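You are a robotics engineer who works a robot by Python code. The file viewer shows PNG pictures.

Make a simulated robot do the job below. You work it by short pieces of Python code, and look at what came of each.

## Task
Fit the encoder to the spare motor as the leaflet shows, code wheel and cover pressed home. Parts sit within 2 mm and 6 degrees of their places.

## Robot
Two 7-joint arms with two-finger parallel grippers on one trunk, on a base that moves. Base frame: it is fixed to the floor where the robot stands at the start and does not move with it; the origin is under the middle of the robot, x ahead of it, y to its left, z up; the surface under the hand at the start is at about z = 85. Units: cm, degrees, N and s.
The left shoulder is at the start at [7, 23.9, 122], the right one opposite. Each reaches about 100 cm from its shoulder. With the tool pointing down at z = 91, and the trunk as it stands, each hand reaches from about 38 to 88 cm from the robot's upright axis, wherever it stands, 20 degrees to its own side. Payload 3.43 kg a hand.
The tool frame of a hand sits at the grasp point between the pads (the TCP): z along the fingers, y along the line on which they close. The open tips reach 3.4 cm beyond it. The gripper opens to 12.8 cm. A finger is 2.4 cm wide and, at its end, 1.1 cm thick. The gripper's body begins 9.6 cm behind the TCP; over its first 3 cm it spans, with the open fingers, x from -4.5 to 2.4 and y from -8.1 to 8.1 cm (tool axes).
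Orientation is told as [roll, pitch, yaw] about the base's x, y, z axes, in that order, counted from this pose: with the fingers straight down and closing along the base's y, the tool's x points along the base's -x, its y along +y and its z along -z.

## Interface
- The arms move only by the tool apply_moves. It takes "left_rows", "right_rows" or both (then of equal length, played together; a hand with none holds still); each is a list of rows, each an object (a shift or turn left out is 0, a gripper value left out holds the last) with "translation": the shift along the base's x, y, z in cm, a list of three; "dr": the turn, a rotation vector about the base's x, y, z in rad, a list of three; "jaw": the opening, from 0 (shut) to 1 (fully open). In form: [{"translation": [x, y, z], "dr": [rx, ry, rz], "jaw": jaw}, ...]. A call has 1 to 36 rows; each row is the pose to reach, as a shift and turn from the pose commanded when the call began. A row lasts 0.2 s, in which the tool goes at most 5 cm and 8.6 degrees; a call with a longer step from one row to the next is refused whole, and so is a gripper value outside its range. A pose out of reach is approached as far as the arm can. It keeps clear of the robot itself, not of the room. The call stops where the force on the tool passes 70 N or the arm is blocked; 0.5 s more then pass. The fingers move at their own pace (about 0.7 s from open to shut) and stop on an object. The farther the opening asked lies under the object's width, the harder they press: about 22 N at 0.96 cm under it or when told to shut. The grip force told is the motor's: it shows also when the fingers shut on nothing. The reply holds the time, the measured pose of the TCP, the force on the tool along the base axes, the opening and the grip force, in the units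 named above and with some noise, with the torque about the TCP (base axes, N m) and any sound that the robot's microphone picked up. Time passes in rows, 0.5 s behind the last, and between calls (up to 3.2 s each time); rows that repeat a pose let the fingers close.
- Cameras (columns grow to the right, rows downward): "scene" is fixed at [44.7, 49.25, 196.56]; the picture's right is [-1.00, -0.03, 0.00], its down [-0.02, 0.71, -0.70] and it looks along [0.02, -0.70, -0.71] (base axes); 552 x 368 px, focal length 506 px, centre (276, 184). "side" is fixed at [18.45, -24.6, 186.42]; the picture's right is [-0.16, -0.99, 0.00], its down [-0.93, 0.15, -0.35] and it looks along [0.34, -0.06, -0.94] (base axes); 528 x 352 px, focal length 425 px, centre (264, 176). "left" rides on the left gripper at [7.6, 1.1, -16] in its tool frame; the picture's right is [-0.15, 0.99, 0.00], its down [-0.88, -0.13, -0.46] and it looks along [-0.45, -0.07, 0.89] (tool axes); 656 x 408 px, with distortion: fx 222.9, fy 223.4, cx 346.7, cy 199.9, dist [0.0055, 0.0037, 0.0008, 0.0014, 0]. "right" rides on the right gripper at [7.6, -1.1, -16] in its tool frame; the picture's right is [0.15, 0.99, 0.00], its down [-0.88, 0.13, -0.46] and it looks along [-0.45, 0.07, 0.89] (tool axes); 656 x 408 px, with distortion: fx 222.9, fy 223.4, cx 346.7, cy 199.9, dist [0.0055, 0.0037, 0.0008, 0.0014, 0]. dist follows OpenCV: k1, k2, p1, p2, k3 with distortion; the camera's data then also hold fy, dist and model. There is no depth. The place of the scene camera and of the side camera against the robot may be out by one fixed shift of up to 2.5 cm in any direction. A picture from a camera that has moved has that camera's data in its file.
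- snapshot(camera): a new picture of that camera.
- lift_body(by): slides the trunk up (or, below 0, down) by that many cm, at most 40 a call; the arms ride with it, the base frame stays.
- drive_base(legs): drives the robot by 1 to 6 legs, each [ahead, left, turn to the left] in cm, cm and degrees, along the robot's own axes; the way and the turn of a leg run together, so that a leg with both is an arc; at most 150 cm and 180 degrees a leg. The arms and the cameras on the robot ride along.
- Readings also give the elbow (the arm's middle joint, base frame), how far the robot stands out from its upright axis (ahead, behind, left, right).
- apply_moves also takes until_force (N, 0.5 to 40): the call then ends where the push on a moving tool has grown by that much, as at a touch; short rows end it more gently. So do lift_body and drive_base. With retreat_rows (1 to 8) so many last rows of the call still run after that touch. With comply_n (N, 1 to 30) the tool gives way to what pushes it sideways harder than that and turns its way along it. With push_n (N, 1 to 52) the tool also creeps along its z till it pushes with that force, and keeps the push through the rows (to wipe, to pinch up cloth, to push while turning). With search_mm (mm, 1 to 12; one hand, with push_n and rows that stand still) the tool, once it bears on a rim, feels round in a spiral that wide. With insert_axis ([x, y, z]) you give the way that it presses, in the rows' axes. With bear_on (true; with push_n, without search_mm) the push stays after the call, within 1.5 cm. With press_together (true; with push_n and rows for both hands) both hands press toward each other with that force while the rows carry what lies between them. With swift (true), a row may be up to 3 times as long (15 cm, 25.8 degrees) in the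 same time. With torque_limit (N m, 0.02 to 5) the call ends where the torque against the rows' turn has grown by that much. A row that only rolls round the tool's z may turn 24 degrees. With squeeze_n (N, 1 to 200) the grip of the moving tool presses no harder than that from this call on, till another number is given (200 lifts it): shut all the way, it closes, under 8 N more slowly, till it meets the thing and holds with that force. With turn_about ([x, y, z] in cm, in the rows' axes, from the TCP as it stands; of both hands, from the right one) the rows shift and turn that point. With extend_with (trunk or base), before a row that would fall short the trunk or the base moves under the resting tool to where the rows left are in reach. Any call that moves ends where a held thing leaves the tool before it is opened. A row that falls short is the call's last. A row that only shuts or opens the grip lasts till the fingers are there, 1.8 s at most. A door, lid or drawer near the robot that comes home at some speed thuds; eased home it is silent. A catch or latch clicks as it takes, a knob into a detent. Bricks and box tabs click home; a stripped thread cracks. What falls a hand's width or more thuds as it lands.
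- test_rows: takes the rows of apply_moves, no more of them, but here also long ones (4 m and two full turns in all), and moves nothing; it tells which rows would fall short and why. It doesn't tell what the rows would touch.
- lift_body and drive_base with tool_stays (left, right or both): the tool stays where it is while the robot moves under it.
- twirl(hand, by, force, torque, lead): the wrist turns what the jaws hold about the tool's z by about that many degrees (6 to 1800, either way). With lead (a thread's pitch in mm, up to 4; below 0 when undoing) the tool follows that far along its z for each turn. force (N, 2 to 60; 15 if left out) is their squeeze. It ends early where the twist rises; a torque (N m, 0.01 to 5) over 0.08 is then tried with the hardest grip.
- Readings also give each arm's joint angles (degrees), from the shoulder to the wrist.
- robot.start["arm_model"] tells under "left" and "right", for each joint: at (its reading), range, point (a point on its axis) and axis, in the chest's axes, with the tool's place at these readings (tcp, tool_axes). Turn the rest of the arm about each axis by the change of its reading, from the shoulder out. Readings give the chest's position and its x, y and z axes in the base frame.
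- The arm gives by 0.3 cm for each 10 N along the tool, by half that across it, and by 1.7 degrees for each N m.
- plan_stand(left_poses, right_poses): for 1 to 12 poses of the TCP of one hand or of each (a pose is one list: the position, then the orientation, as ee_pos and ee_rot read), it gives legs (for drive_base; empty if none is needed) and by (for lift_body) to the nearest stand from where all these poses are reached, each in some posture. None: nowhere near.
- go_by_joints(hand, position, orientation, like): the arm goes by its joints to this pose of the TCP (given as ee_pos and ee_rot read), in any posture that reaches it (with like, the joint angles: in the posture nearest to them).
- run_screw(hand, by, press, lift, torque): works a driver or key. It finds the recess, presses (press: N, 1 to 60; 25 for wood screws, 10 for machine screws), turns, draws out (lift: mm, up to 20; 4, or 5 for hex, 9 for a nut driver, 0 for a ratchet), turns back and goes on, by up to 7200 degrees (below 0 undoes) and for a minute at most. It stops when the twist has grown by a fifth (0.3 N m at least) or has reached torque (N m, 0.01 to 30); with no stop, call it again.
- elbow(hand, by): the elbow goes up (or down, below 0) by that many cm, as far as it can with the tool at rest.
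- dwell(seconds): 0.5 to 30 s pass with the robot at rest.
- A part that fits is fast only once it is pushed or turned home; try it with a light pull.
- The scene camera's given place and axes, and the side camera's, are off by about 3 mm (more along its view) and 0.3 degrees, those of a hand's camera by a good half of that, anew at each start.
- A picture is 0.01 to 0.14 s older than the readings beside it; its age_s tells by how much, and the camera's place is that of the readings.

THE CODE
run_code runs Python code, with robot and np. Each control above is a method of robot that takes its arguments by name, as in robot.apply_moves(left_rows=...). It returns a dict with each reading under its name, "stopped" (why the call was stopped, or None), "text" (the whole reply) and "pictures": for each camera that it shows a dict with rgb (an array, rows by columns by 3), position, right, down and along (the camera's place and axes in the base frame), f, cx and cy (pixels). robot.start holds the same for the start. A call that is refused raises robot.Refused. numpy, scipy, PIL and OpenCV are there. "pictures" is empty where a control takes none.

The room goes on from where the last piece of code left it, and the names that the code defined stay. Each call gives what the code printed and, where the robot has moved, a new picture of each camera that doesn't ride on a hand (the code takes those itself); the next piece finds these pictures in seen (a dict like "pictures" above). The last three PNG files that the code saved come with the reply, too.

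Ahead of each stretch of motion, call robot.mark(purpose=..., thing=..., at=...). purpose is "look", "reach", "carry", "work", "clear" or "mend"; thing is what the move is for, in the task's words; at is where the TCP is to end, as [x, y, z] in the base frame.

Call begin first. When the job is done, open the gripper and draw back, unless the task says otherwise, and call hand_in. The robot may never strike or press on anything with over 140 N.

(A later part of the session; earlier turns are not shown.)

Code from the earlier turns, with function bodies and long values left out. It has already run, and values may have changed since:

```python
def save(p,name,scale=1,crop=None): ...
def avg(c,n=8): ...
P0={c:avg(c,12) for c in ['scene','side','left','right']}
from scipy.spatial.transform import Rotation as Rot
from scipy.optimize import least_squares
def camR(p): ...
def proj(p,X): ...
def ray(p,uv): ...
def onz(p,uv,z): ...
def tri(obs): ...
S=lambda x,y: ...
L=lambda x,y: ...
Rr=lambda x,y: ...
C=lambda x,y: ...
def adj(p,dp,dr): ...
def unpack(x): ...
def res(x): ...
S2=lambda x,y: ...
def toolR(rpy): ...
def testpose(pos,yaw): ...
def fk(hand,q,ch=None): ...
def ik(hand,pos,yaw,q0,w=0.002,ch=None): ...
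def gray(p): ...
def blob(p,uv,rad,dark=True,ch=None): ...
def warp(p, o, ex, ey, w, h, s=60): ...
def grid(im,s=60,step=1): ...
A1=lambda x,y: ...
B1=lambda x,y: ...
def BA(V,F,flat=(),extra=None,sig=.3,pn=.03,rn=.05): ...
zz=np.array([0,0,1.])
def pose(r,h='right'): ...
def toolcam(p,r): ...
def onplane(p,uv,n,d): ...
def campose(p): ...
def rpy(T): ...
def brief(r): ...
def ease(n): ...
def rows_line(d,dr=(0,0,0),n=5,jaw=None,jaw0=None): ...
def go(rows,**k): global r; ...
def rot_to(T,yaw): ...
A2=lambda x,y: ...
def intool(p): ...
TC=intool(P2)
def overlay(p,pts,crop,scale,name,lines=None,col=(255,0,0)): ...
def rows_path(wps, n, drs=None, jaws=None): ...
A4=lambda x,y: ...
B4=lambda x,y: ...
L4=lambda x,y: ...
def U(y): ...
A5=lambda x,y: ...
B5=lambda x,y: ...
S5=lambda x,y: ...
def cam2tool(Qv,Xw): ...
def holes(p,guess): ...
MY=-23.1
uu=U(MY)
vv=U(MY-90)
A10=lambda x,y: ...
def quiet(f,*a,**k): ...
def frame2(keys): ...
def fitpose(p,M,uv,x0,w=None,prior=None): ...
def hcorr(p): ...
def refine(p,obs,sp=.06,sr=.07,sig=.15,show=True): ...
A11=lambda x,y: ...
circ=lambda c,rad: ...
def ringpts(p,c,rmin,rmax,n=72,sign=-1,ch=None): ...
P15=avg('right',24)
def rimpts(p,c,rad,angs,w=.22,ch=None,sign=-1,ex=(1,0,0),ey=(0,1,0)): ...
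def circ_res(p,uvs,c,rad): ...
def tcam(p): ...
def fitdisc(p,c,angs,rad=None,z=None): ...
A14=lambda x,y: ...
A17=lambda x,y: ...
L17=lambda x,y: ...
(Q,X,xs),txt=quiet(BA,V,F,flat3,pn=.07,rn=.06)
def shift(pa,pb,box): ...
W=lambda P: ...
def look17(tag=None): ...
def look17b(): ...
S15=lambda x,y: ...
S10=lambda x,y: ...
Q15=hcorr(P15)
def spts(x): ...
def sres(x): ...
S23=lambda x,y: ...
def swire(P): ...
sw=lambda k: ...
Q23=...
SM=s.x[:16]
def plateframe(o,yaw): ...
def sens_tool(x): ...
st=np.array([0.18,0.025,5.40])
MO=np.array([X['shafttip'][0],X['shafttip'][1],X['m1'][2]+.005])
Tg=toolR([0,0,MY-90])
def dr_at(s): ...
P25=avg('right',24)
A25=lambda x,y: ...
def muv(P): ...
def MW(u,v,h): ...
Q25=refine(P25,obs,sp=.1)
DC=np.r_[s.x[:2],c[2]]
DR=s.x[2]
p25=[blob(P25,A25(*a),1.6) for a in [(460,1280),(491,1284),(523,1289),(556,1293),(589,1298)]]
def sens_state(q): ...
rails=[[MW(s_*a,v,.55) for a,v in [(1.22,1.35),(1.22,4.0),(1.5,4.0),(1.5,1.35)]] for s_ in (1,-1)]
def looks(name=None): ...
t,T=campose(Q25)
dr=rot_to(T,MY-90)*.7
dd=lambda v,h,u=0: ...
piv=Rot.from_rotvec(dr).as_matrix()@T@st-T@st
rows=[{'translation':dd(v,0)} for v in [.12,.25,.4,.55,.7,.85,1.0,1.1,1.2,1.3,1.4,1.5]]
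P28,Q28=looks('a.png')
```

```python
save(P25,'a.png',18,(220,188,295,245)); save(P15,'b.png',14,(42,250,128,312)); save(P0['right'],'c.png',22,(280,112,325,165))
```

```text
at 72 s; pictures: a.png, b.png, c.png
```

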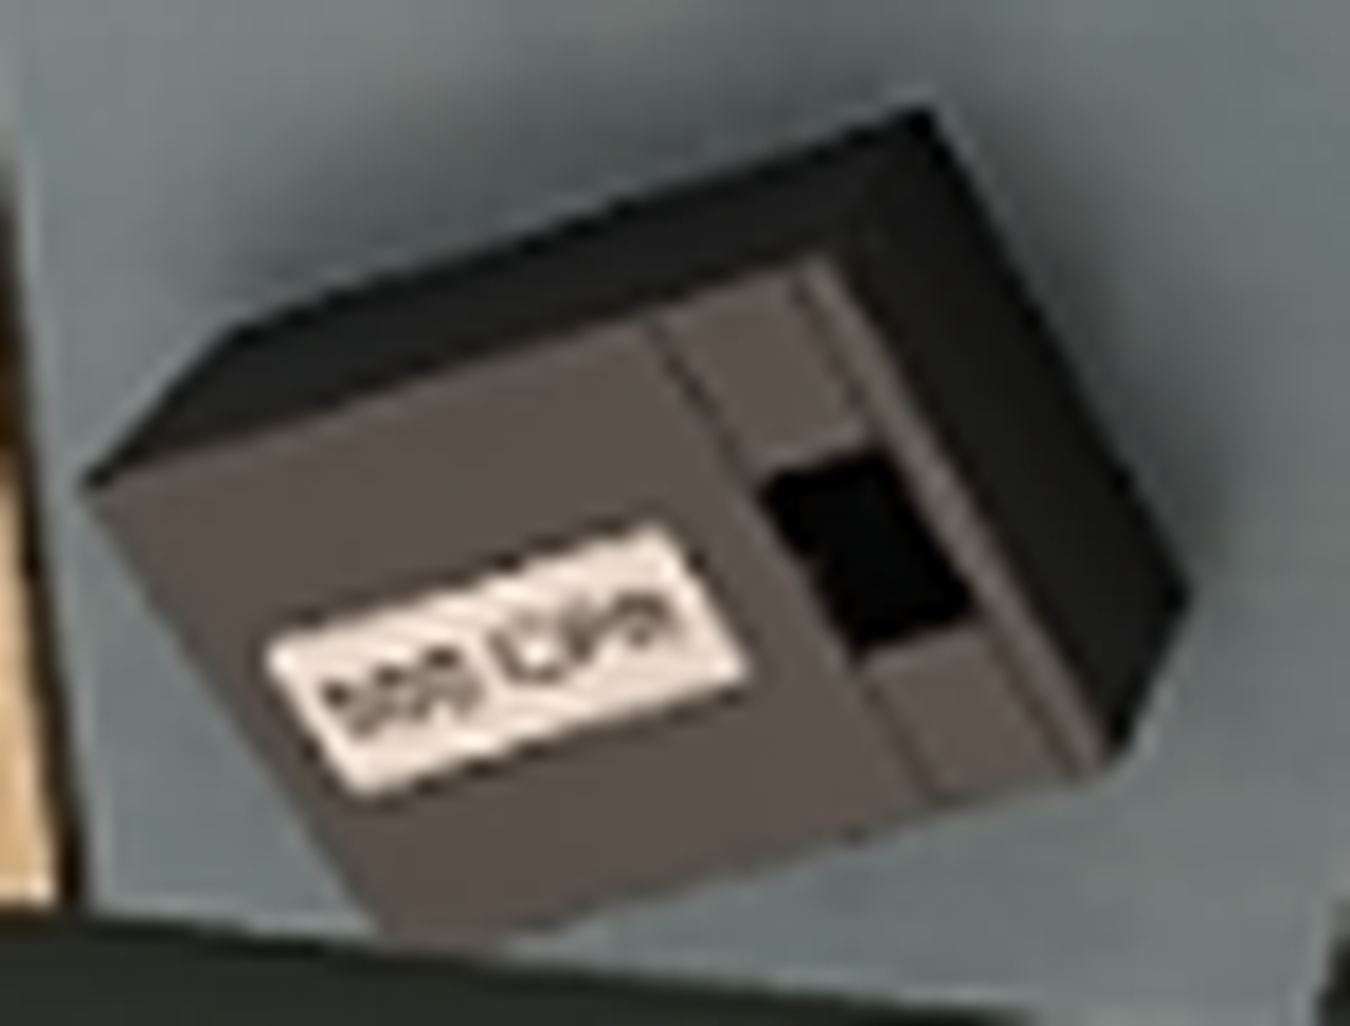

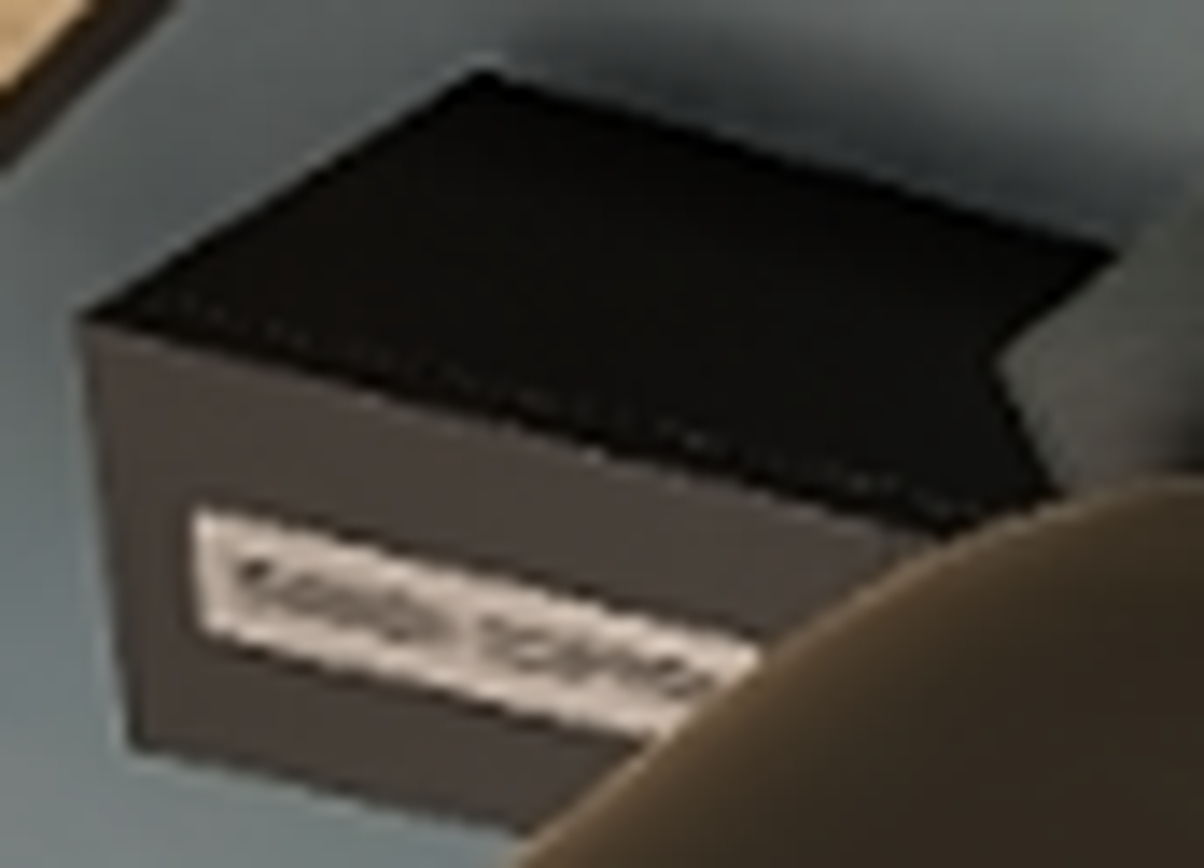

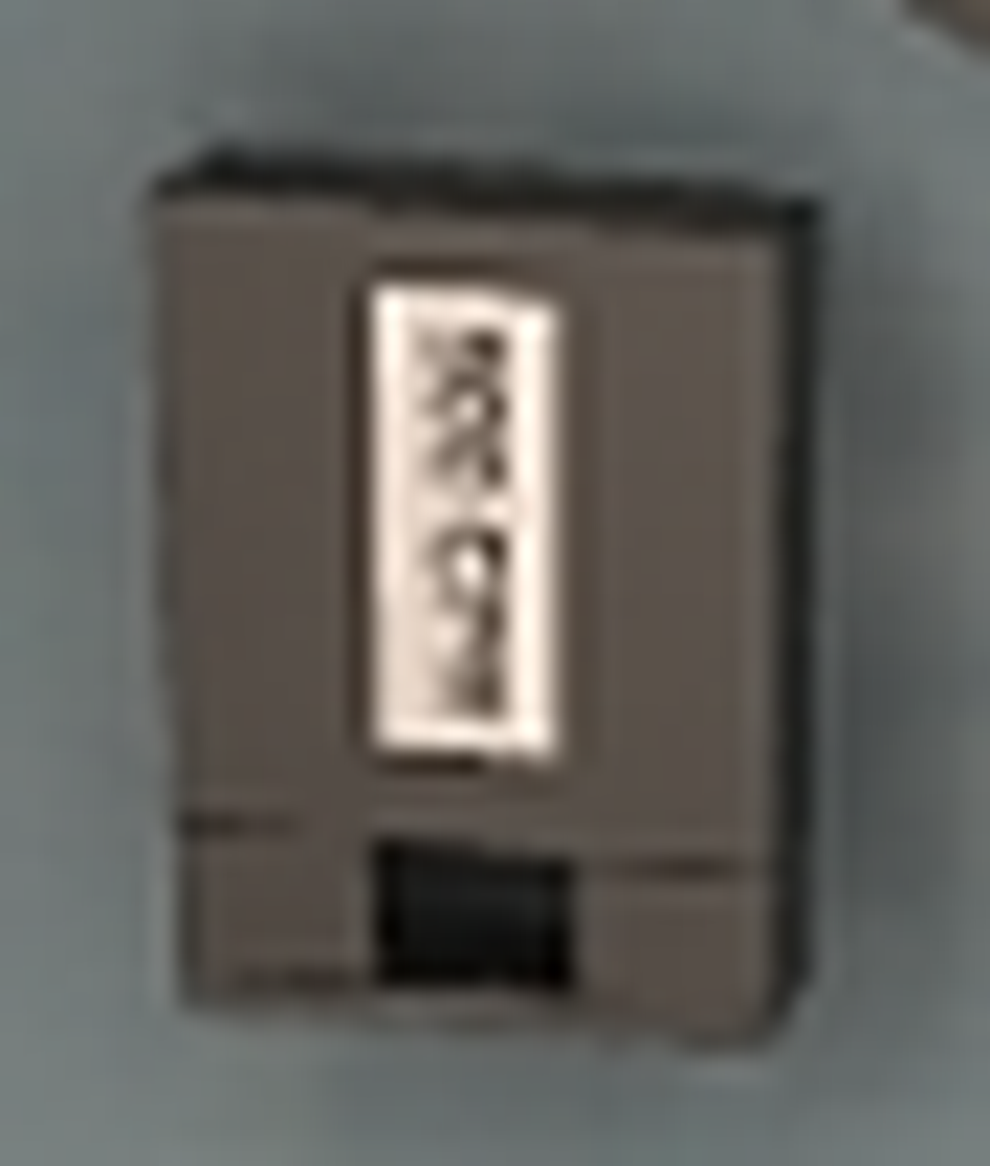

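```python
C25=lambda x,y:np.array([220+x/18,188+y/18]); C15=lambda x,y:np.array([42+x/14,250+y/14]); C0=lambda x,y:np.array([280+x/22,112+y/22]); C23=lambda x,y:np.array([155+x/8,y/8])
def cpts(x):
    W_,H,xw,xb,ow,od,l1,l2,lw=x[4:13]; P={}
    for n,s in (('L',1),('R',-1)):
        P['w'+n]=(xw,s*W_/2,H);P['b'+n]=(xb,s*W_/2,H);P['w'+n+'0']=(xw,s*W_/2,0);P['b'+n+'0']=(xb,s*W_/2,0)
        P['o1'+n]=(-od/2,s*ow/2,H);P['o2'+n]=(od/2,s*ow/2,H);P['l1'+n]=(l1,s*lw/2,H+.01);P['l2'+n]=(l2,s*lw/2,H+.01)
    Rz=Rot.from_euler('z',x[3],degrees=True).as_matrix()
    return {k:Rz@np.array(v)+x[:3] for k,v in P.items()}
mk=lambda f,d:{k:f(*v) for k,v in d.items()}
co=[(Q25,mk(C25,dict(bL=(80,490),wL=(822,255),wR=(1105,778),bL0=(225,330),wL0=(928,100),wR0=(1195,592),o1L=(752,490),o2L=(885,448),o2R=(980,615),o1R=(855,658),l1L=(262,648),l2L=(657,522),l2R=(752,675),l1R=(358,805))),.04),
    (adj(Q15,np.array([.033,-.105,.013]),np.zeros(3)),mk(C15,dict(bL=(78,322),bL0=(485,62),bR=(125,750),l1L=(192,508),l1R=(205,628))),.06),
    (Q['right'],mk(C0,dict(bR=(148,200),bL=(778,235),wL=(765,1050),wR=(178,1005),o1R=(372,840),o1L=(575,858),o2L=(573,995),o2R=(375,988),l1R=(372,283),l1L=(557,298),l2L=(557,762),l2R=(378,750))),.04),
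    (Q23,mk(C23,dict(wL=(680,515),wL0=(782,543),wR=(88,70),o2L=(518,338),o1L=(570,208),o1R=(360,35),o2R=(312,180),l2L=(595,83))),.04)]
def cres(x):
    P=cpts(x); r_=[[(x[2]-85.0)/.03]]
    for i,(q,o,sg) in enumerate(co):
        dq=x[13+3*i:16+3*i]; qq=adj(q,dq,np.zeros(3)); r_.append(dq/sg)
        for k,u in o.items(): r_.append((proj(qq,P[k])[0]-u)/.3)
    return np.concatenate(r_)
s=least_squares(cres,np.r_[42.3,-56.8,85,4.5,5.55,2.7,1.1,-6.2,1.9,1.3,-5.4,-1.3,1.7,np.zeros(12)],loss='soft_l1')
CM=s.x[:13]; print(dict(zip('x y z yaw W H xw xb ow od l1 l2 lw'.split(),CM.round(3).tolist())),s.x[13:],np.std(s.fun)*.3)
```

```text
{'x': 42.349, 'y': -56.769, 'z': 85.004, 'yaw': 4.037, 'W': 5.569, 'H': 2.941, 'xw': 1.057, 'xb': -6.271, 'ow': 1.934, 'od': 1.262, 'l1': -5.619, 'l2': -1.589, 'lw': 1.627} [ 0.014  0.007 -0.011 -0.005 -0.009  0.02  -0.023  0.002 -0.004  0.009 -0.005 -0.001] 0.22822808168832548
at 72 s; pictures: none, as the robot has not moved
```

```python
t,T=campose(Q28)
robot.mark(purpose='clear',thing='encoder sensor',at=list(t+[0,0,2.6]))
go([{'jaw':1.75/12.8},{'jaw':2.2/12.8},{'jaw':3.0/12.8},{'jaw':3.8/12.8,'translation':[0,0,.5]},{'jaw':4.6/12.8,'translation':[0,0,1.6]},{'jaw':5.2/12.8,'translation':[0,0,2.6]}])
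P29=avg('right',24); t,T=campose(hcorr(P29)); print(t,rpy(T))
save(P29,'a.png',10,(295,55,415,200))
```

```text
t=73.8 pos=[58.56, -45.94, 104.37] rot=[-0.3, -0.1, -113.3] F=[-0.7, 0.2, 0.2] Tq=[-0.02, -0.03, 0.0] gap=5.19 grip=0.0 q=[92.1, 64.6, -86.3, 97.7, -88.3, 95.5, -33.5] stopped=None
   right joints allow a turn about the tool's z of: [200.0, -130.0]
[ 58.618 -45.988 104.146] [  -0.335   -0.117 -113.341]
at 74 s; pictures: scene, side, a.png
```

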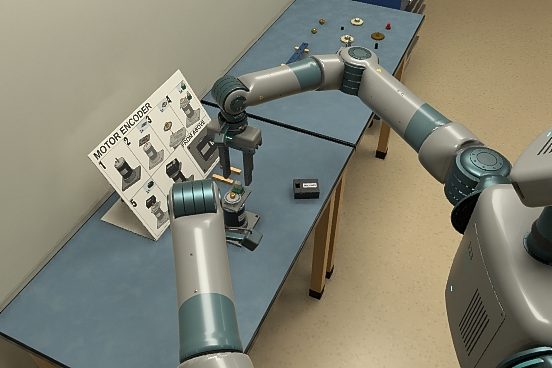

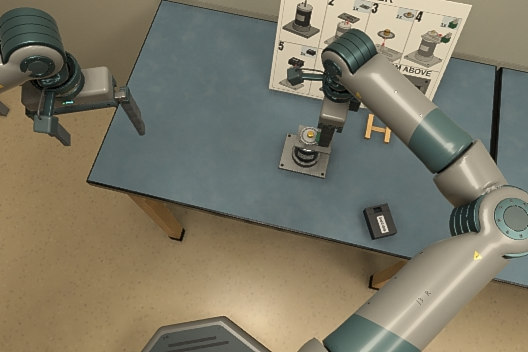

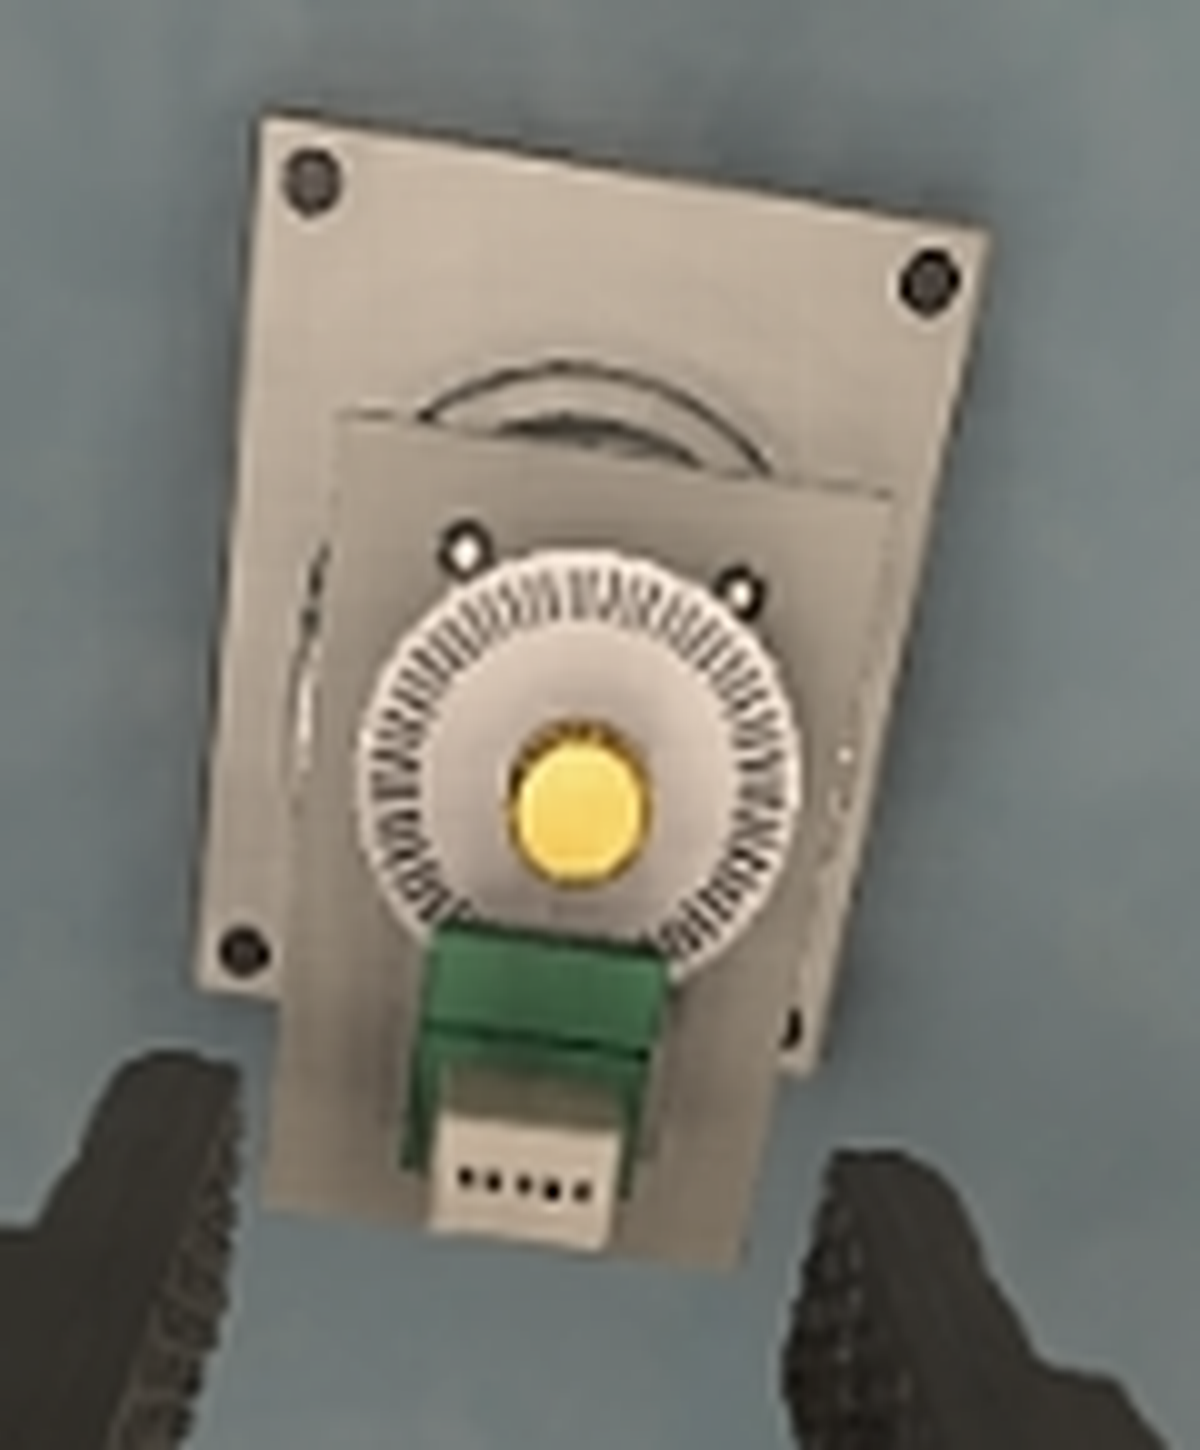

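```python
def locate(p,useC=True,disc=True,show=True,extra=()):
    q=hcorr(p)
    for it in range(2):
        obs=[(k,blob(p,proj(q,X[k])[0],rad)) for k,rad in [('A',4.8),('D',4.8)]+([('C',3.5)] if useC else [])]+list(extra)
        if it and disc:
            u=rimpts(q,DC,DR,np.arange(-45,185,8),w=.15)
            s=least_squares(lambda x:circ_res(q,u,[x[0],x[1],DC[2]],DR),DC[:2],loss='soft_l1',f_scale=.01)
            obs+=[(DC,proj(q,np.r_[s.x,DC[2]])[0])]*2
        q=refine(p,obs,sp=.1,show=bool(it) and show)
    return q
Q29=locate(P29)
pl=np.mean([blob(P29,A25(*a),1.5) for a in [(466,1177),(493,1182),(524,1186),(552,1190),(583,1192)]],0)
PLUG=onz(Q29,pl,MO[2]+SM[6]); print('plug dots',muv(PLUG))
print('plug corners',[muv(onz(Q29,A25(*a),MO[2]+SM[6])).round(2).tolist() for a in [(440,1112),(622,1132),(607,1251),(430,1228)]])
print('plate corners',[muv(onz(Q29,A25(*a),MO[2])).round(2).tolist() for a in [(342,415),(897,497),(742,1276),(264,1208)]])
t,T=campose(Q29); CY=CM[3]
cc=CM[:3]+(CM[6]+CM[7])/2*U(CY); goal=cc+[0,0,4.1]; d=goal-t; dr=rot_to(T,CY); print(goal)
rows=rows_path([[d[0]*.4,d[1]*.4,0],[d[0]*.85,d[1]*.85,d[2]*.3],[d[0],d[1],d[2]*.7],d],23,drs=[dr*.38,dr*.8,dr,dr],jaws=np.array([5.2,6.2,7.2,7.2,7.2])/12.8); rows.append(dict(rows[-1]))
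print(robot.test_rows(right_rows=rows)['text'])
robot.mark(purpose='reach',thing='encoder cover',at=list(goal))
go(rows)
P30=avg('right',24); t,T=campose(hcorr(P30)); print(t,rpy(T))
save(P30,'a.png',10,(295,115,405,235))
```

```text
refine [-0.081  0.047  0.033] [ 0.077  0.07  -0.013] [-0.03  0.04 -0.15 -0.02 -0.1  -0.19  0.09  0.05  0.09  0.05]
plug dots [-0.023  3.268  3.743]
plug corners [[-0.92, 2.65, 3.74], [0.83, 2.6, 3.74], [0.88, 3.82, 3.74], [-0.86, 3.83, 3.74]]
plate corners [[-2.75, -2.99, 0.0], [2.78, -3.03, 0.0], [2.83, 5.39, 0.0], [-2.76, 5.35, 0.0]]
[ 39.748 -56.953  89.104]
max step 2.39 7.64
every row is in reach
t=78.9 pos=[39.84, -56.85, 89.35] rot=[0.5, 0.3, 4.3] F=[1.1, -0.6, -0.2] Tq=[0.01, -0.02, 0.06] gap=7.19 grip=0.0 q=[73.0, 91.7, -91.5, 114.6, -97.1, 72.9, -160.4] stopped=None
   right joints allow a turn about the tool's z of: [330.0, -10.0]
[ 39.921 -56.797  89.045] [0.472 0.307 4.311]
at 79 s; pictures: scene, side, a.png
```

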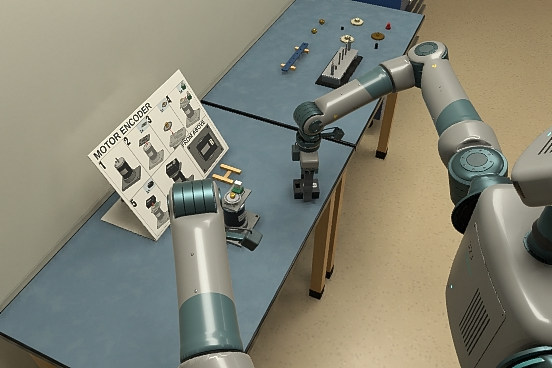

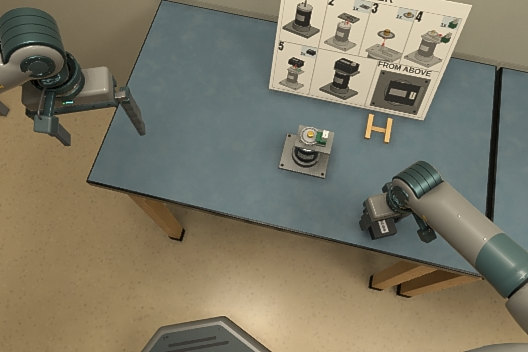

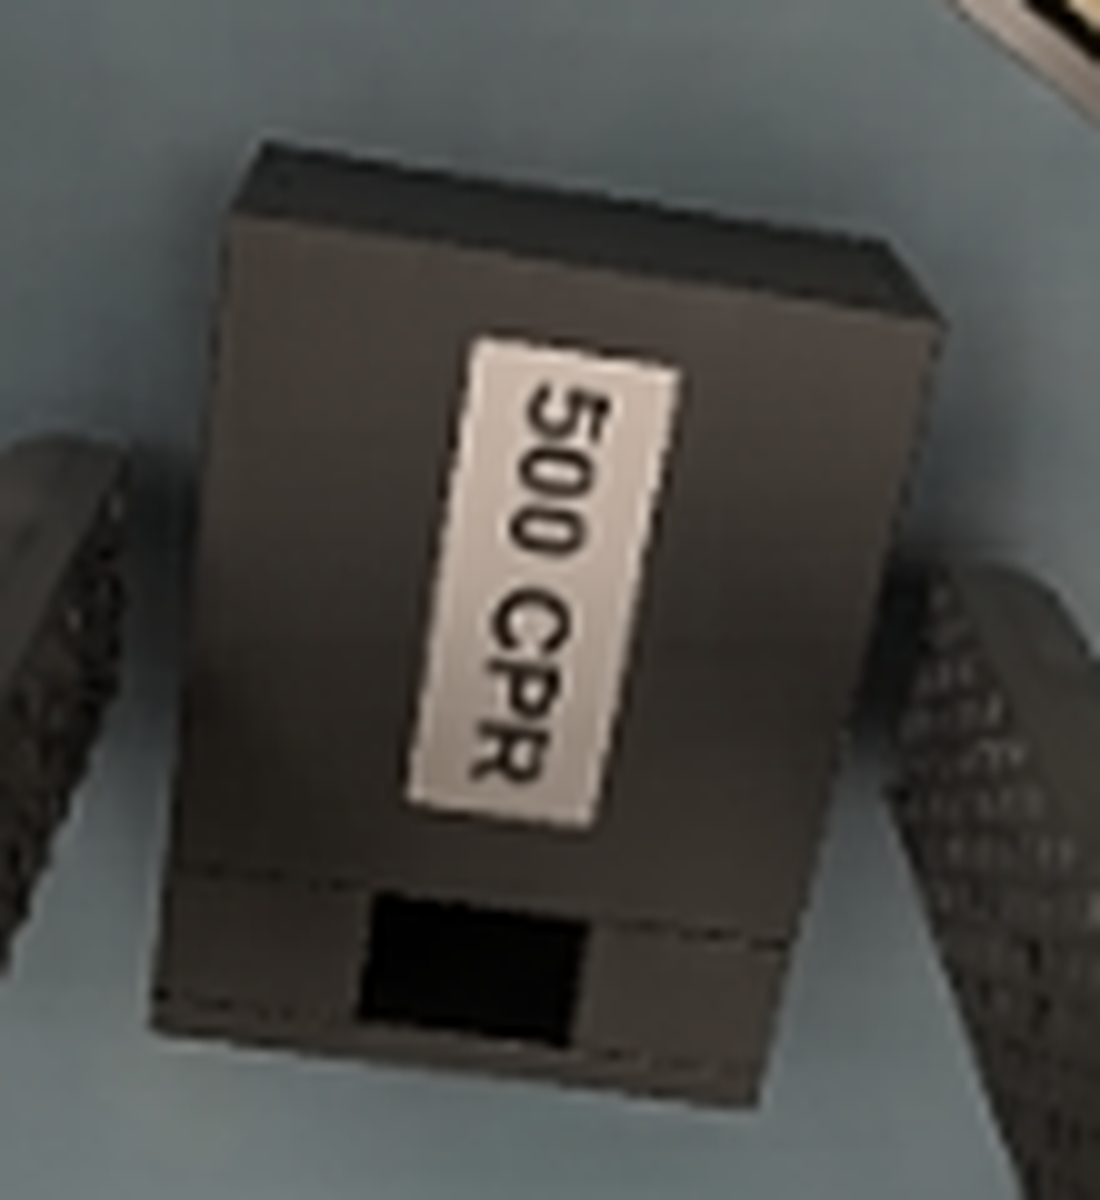

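```python
C30=lambda x,y:np.array([295+x/10,115+y/10])
o30=mk(C30,dict(bR=(231,213),bL=(950,322),bR0=(263,141),bL0=(888,238),wR=(150,1032),wL=(758,1110),o1R=(373,893),o1L=(588,923),o2L=(570,1049),o2R=(357,1019),l1R=(474,335),l1L=(682,368),l2L=(592,830),l2R=(407,800)))
Q30=hcorr(P30); co.append((Q30,o30,.12))
s=least_squares(cres,np.r_[CM,np.zeros(15)],loss='soft_l1')
CM=s.x[:13]; print(dict(zip('x y z yaw W H xw xb ow od l1 l2 lw'.split(),CM.round(3).tolist())),s.x[13:],np.std(s.fun)*.3)
Q30=adj(Q30,s.x[25:28],np.zeros(3)); CP=cpts(CM); cc=CM[:3]+(CM[6]+CM[7])/2*U(CM[3]); print('middle in tool',cam2tool(Q30,cc))
t,T=campose(Q30); dr=rot_to(T,CM[3])*0.7
ct=cam2tool(Q30,cc); d=T@np.array([0,ct[1]-.03,0])*.7-(Rot.from_rotvec(dr).as_matrix()@T-T)@np.array([0,0,2.5]); print(d)
go([{'translation':list(d),'dr':list(dr),'jaw':j/12.8} for j in (6.6,6.0,5.5,4.5,4.5)])
P31=avg('right',24); t,T=campose(hcorr(P31)); print(t,rpy(T))
save(P31,'a.png',10,(295,115,405,235))
```

```text
{'x': 42.345, 'y': -56.767, 'z': 85.004, 'yaw': 3.91, 'W': 5.567, 'H': 2.947, 'xw': 1.054, 'xb': -6.266, 'ow': 1.93, 'od': 1.272, 'l1': -5.607, 'l2': -1.581, 'lw': 1.623} [ 0.011  0.01  -0.011 -0.006 -0.006  0.018 -0.022  0.007 -0.005  0.007 -0.005 -0.     0.045 -0.115  0.022] 0.22053933810477963
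middle in tool [ 0.201 -0.05   4.064]
[-0.006 -0.042 -0.   ]
t=80.3 pos=[39.81, -56.81, 89.37] rot=[0.0, -0.2, 3.9] F=[-0.3, 0.2, 0.5] Tq=[-0.03, -0.07, 0.0] gap=5.55 grip=21.3 q=[72.9, 92.0, -91.5, 115.0, -97.8, 72.5, -159.5] stopped=None
   right joints allow a turn about the tool's z of: [330.0, -10.0]
[ 40.011 -56.918  89.076] [ 0.059 -0.137  3.752]
at 80 s; pictures: scene, side, a.png
```

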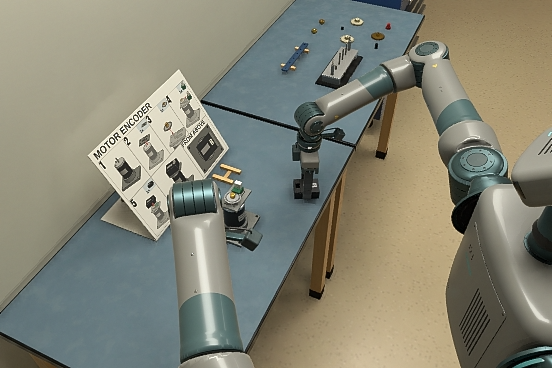

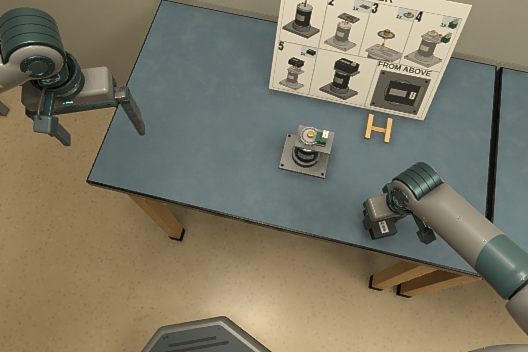

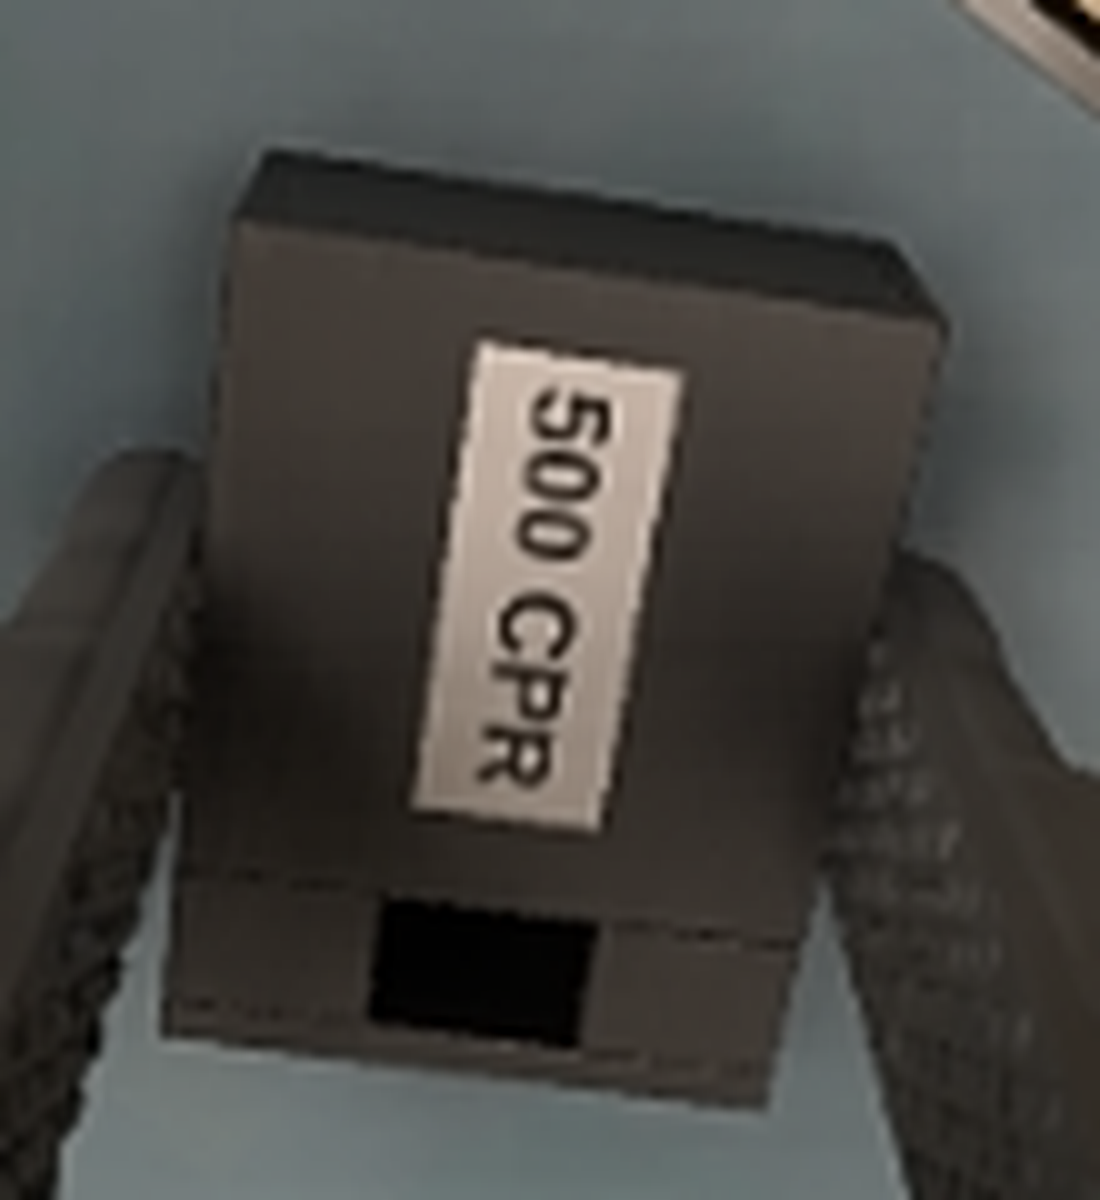

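```python
o31=mk(C30,dict(bR=(233,220),bL=(953,323),bR0=(266,150),bL0=(890,240),wR=(160,1037),wL=(768,1112),o1R=(382,898),o1L=(597,925),o2L=(580,1049),o2R=(367,1021),l1R=(477,341),l1L=(687,372),l2L=(599,832),l2R=(412,807)))
CL={k:v*np.array([-1,1,-1]) for k,v in cpts(np.r_[0,0,0,0,CM[4:]]).items()}
Rl=campose(hcorr(P31))[1].T@toolR([0,0,rpy(campose(hcorr(P31))[1])[2]]); rv=Rot.from_matrix(Rl).as_rotvec(); print(np.degrees(rv))
xc,rs=fitpose(TC,np.array([CL[k] for k in o31]),np.array(list(o31.values())),np.array([-2.4,0,4.08,rv[0],rv[1],0]),prior=np.array([9,9,.08,.003,.003,1])); print(xc[:3],np.degrees(xc[3:]),rs.round(1).tolist())
PG=MW(-0.02,3.235,0)
t,T=campose(hcorr(P31)); Tg=toolR([0,0,MY-90])@Rot.from_rotvec(xc[3:]).as_matrix().T
goal=PG+[0,0,SM[6]+0.6]-Tg@xc[:3]; d=goal-t; dr=Rot.from_matrix(Tg@T.T).as_rotvec(); print(goal,np.degrees(dr))
rows=rows_path([[0,0,2.0],[d[0]*.15,d[1]*.15,d[2]*.65],[d[0]*.5,d[1]*.5,d[2]+.9],[d[0]*.95,d[1]*.95,d[2]+.8],d],23,drs=[dr*.01,dr*.28,dr*.6,dr*.98,dr]); rows.append(dict(rows[-1]))
print(robot.test_rows(right_rows=rows)['text'])
robot.mark(purpose='carry',thing='encoder cover',at=list(PG-Tg@xc[:3]))
go(rows)
P32=avg('right',24); t,T=campose(hcorr(P32)); print(t,rpy(T))
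save(P32,'a.png',8,(290,70,420,235))
```

```text
[0.059 0.137 0.   ]
[-2.426  0.026  4.087] [ 0.229  0.08  -0.119] [[-0.3, -0.1], [-0.2, 0.1], [0.2, -0.2], [0.3, 0.1], [0.1, 0.0], [-0.2, -0.1], [0.1, 0.1], [0.4, 0.2], [-0.2, -0.1], [-0.1, 0.2], [0.0, 0.1], [-0.3, -0.0], [0.2, -0.2], [0.1, -0.1]]
[ 59.518 -43.586 104.566] [   0.174   -0.127 -116.971]
max step 1.9 6.69
every row is in reach
t=85.6 pos=[59.09, -43.58, 104.75] rot=[0.1, 0.0, -112.8] F=[-0.4, 0.3, -0.7] Tq=[0.02, 0.0, -0.02] gap=5.55 grip=21.8 q=[83.6, 61.8, -73.7, 98.5, -91.7, 100.9, -31.0] stopped=None
   right joints allow a turn about the tool's z of: [200.0, -140.0]
[ 59.171 -43.74  104.721] [  -0.068    0.033 -112.748]
at 86 s; pictures: scene, side, a.png
```

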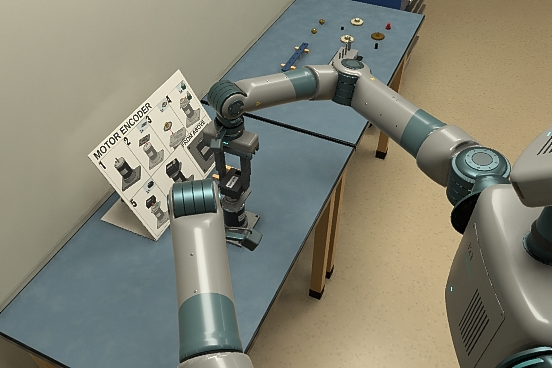

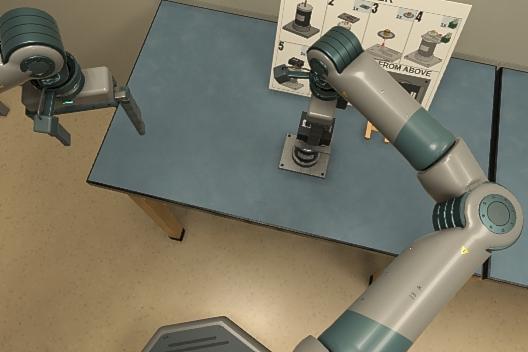

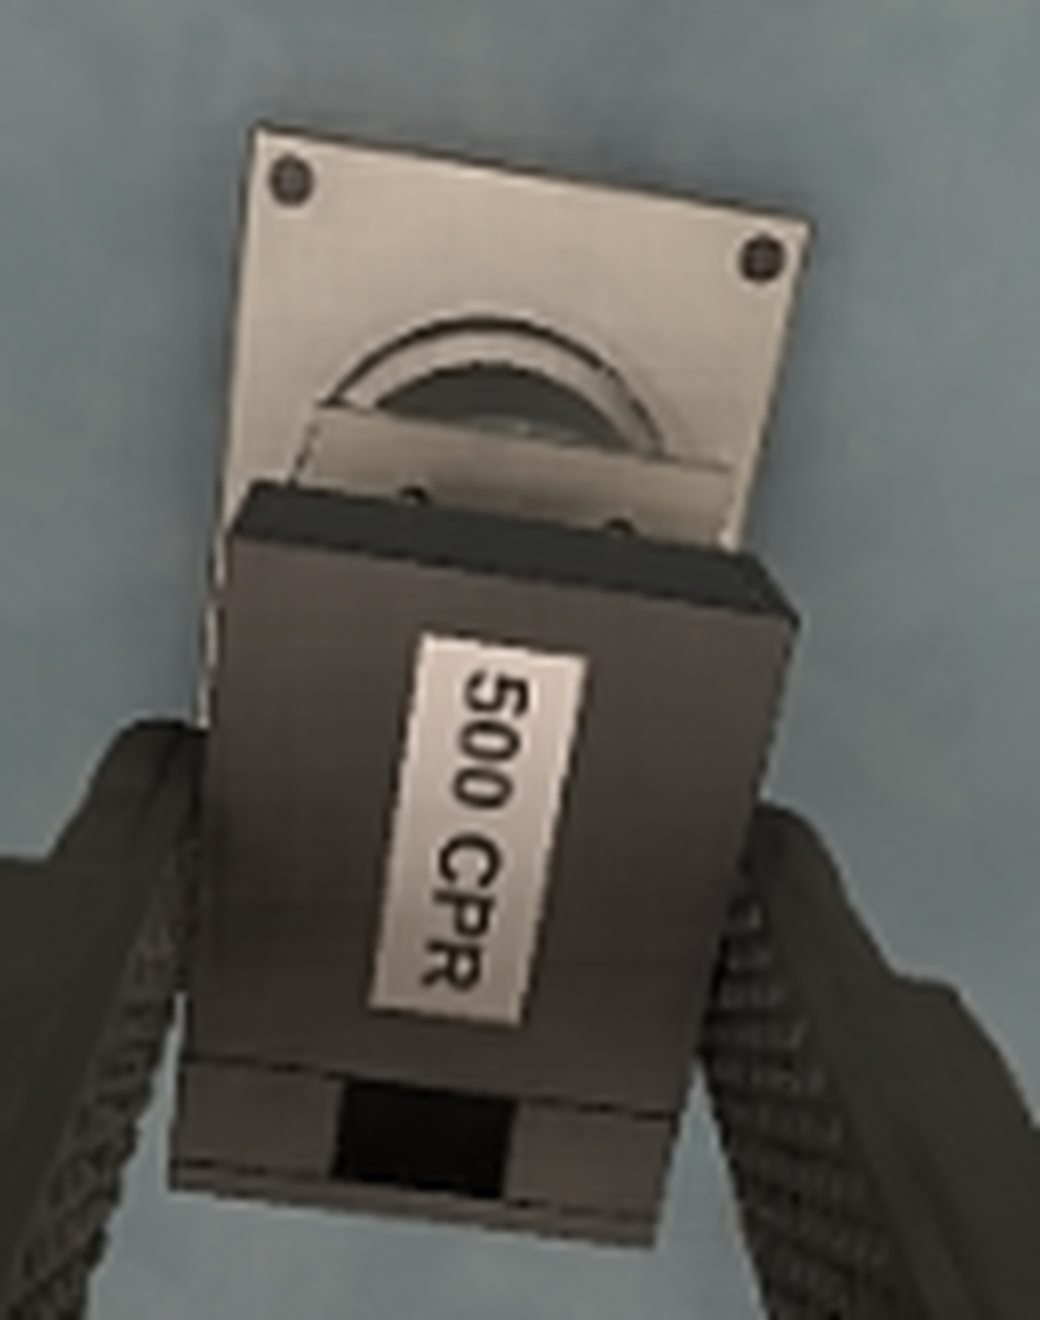

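```python
A32=lambda x,y:np.array([290+x/8,70+y/8])
PF=[onz(Q29,A25(342,415),MO[2]),onz(Q29,A25(897,497),MO[2])]
def cov_state(p,q,name=None):
    try: sh_=shift(P31,p,(333,146,367,201))[0]
    except Exception as e: sh_=None
    t,T=campose(q); Rm=Rot.from_rotvec(xc[3:]).as_matrix(); Pw={k:T@(Rm@v+xc[:3])+t for k,v in CL.items()}
    win=np.mean([Pw[k] for k in ['o1L','o1R','o2L','o2R']],0); wb=(Pw['wL0']+Pw['wR0'])/2; bb=(Pw['bL0']+Pw['bR0'])/2
    print('label shift',sh_,'| cover rpy',rpy(T@Rm),'window',muv(win),'| rim window end',muv(wb),'blind end',muv(bb))
    if name:
        ln=[[Pw[k] for k in l] for l in (['bL','bR','wR','wL','bL'],['o1L','o1R','o2R','o2L','o1L'],['bL0','bR0'])]+[[MW(a,b,0) for a,b in [(-2.77,-1),(-2.77,-3.0),(2.79,-3.0),(2.79,-1)]],[MW(-.02+a*.88,3.235+b*.6,SM[6]) for a,b in [(-1,-1),(1,-1),(1,1),(-1,1),(-1,-1)]]]
        overlay(q,None,(300,100,400,235),10,name,ln)
    return Pw,win
Q32=locate(P32,False,False); cov_state(P32,Q32)
Q32=locate(P32,False,False,extra=[(PF[0],A32(318,407)),(PF[1],A32(738,470))]); Pw,win=cov_state(P32,Q32,'a.png')
```

```text
refine [ 0.006  0.053 -0.063] [ 0.005  0.001 -0.02 ] [-0.09  0.06  0.09 -0.08]
label shift [-0.025 -0.016] | cover rpy [  -0.299    0.117 -112.649] window [-0.281  3.459  7.376] | rim window end [-0.289  4.508  4.427] blind end [-0.346 -2.813  4.442]
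refine [-0.017  0.037 -0.167] [ 0.027 -0.04  -0.033] [ 0.06  0.01  0.07 -0.14  0.18  0.03 -0.28  0.04]
label shift [-0.025 -0.016] | cover rpy [  -0.271    0.153 -112.662] window [-0.296  3.482  7.271] | rim window end [-0.302  4.528  4.321] blind end [-0.358 -2.792  4.34 ]
at 86 s; pictures: a.png
```

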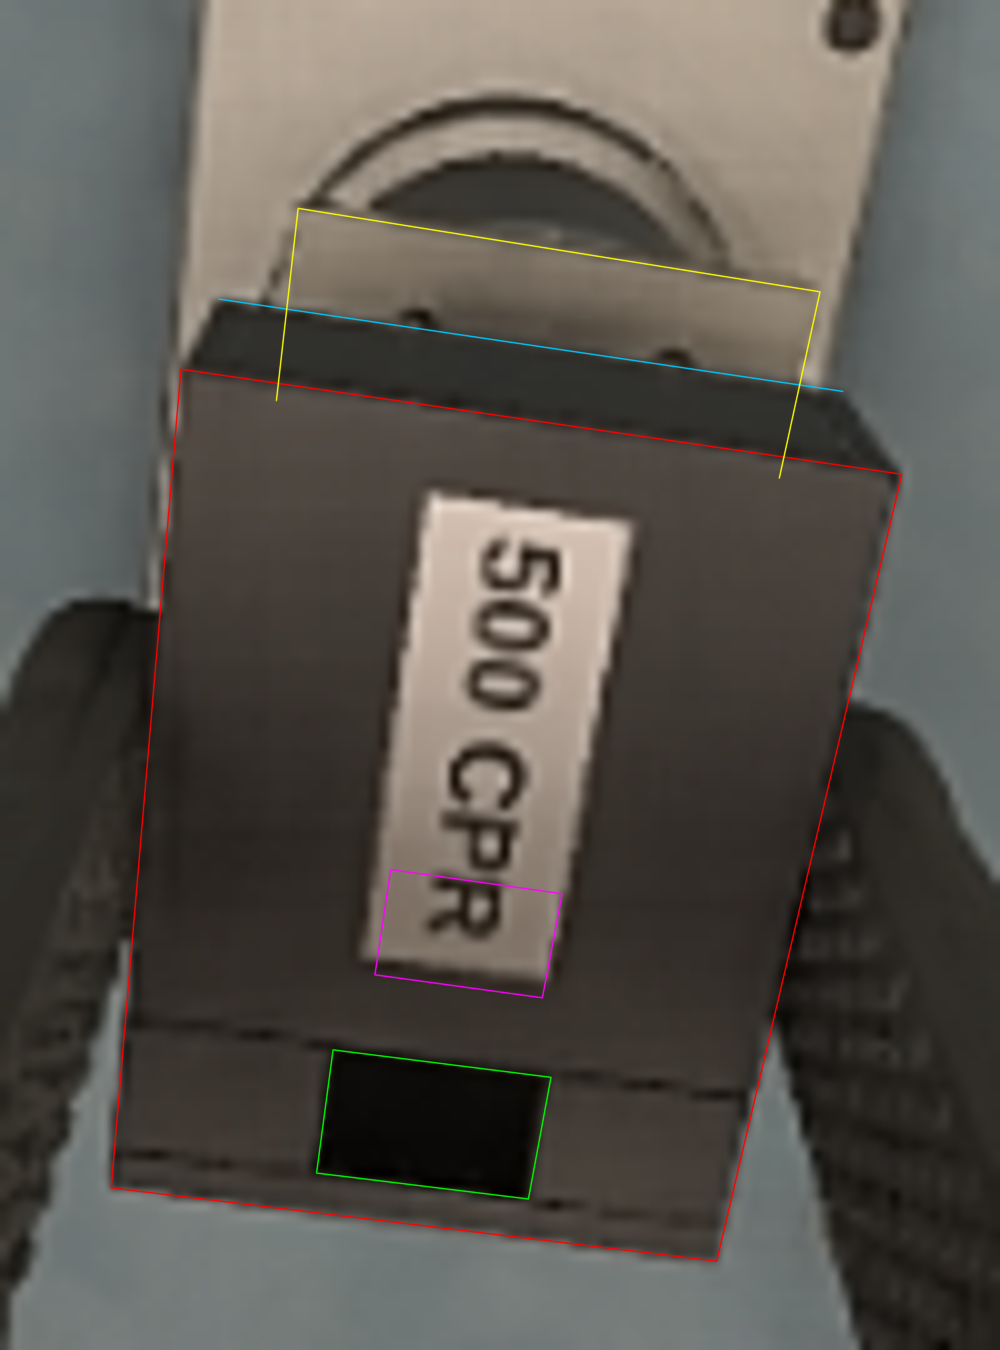

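```python
def corr(q,Pw,u,v,gain=.8):
    t,T=campose(q); Rm=Rot.from_rotvec(xc[3:]).as_matrix()
    dr=rot_to(T@Rm,MY-90+0.1)*gain; win=np.mean([Pw[k] for k in ['o1L','o1R','o2L','o2R']],0)-[0,0,1.5]
    wn=Rot.from_rotvec(dr).as_matrix()@(win-t)+t; e=MW(u,v,0)-wn; e[2]=0
    return e,dr
e,dr=corr(Q32,Pw,-0.02,3.32,.7); print(e,np.degrees(dr))
rows=[{'translation':[e[0]*a,e[1]*a,-z],'dr':list(dr*a)} for a,z in [(.7,.1),(1,.3),(1,.7),(1,1.1),(1,1.5),(1,1.9),(1,2.1),(1,2.1)]]
go(rows,until_force=4)
P33=avg('right',24); Q33=locate(P33,False,False); Pw,win=cov_state(P33,Q33,'a.png')
```

```text
[0.321 0.045 0.   ] [-0.172 -0.133 -0.237]
t=87.3 pos=[59.57, -43.59, 102.58] rot=[0.1, -0.5, -113.3] F=[-0.9, -0.4, 0.4] Tq=[0.01, 0.03, 0.02] gap=5.55 grip=20.9 q=[81.8, 61.4, -74.4, 98.0, -93.3, 99.0, -30.8] stopped=None
   right joints allow a turn about the tool's z of: [200.0, -140.0]
refine [ 0.038 -0.044  0.03 ] [-0.005 -0.006 -0.004] [ 0.04  0.02 -0.02 -0.  ]
label shift [-0.032 -0.02 ] | cover rpy [  -0.102   -0.293 -113.228] window [0.061 3.303 5.165] | rim window end [0.053 4.372 2.223] blind end [ 0.069 -2.949  2.186]
at 87 s; pictures: scene, side, a.png
```

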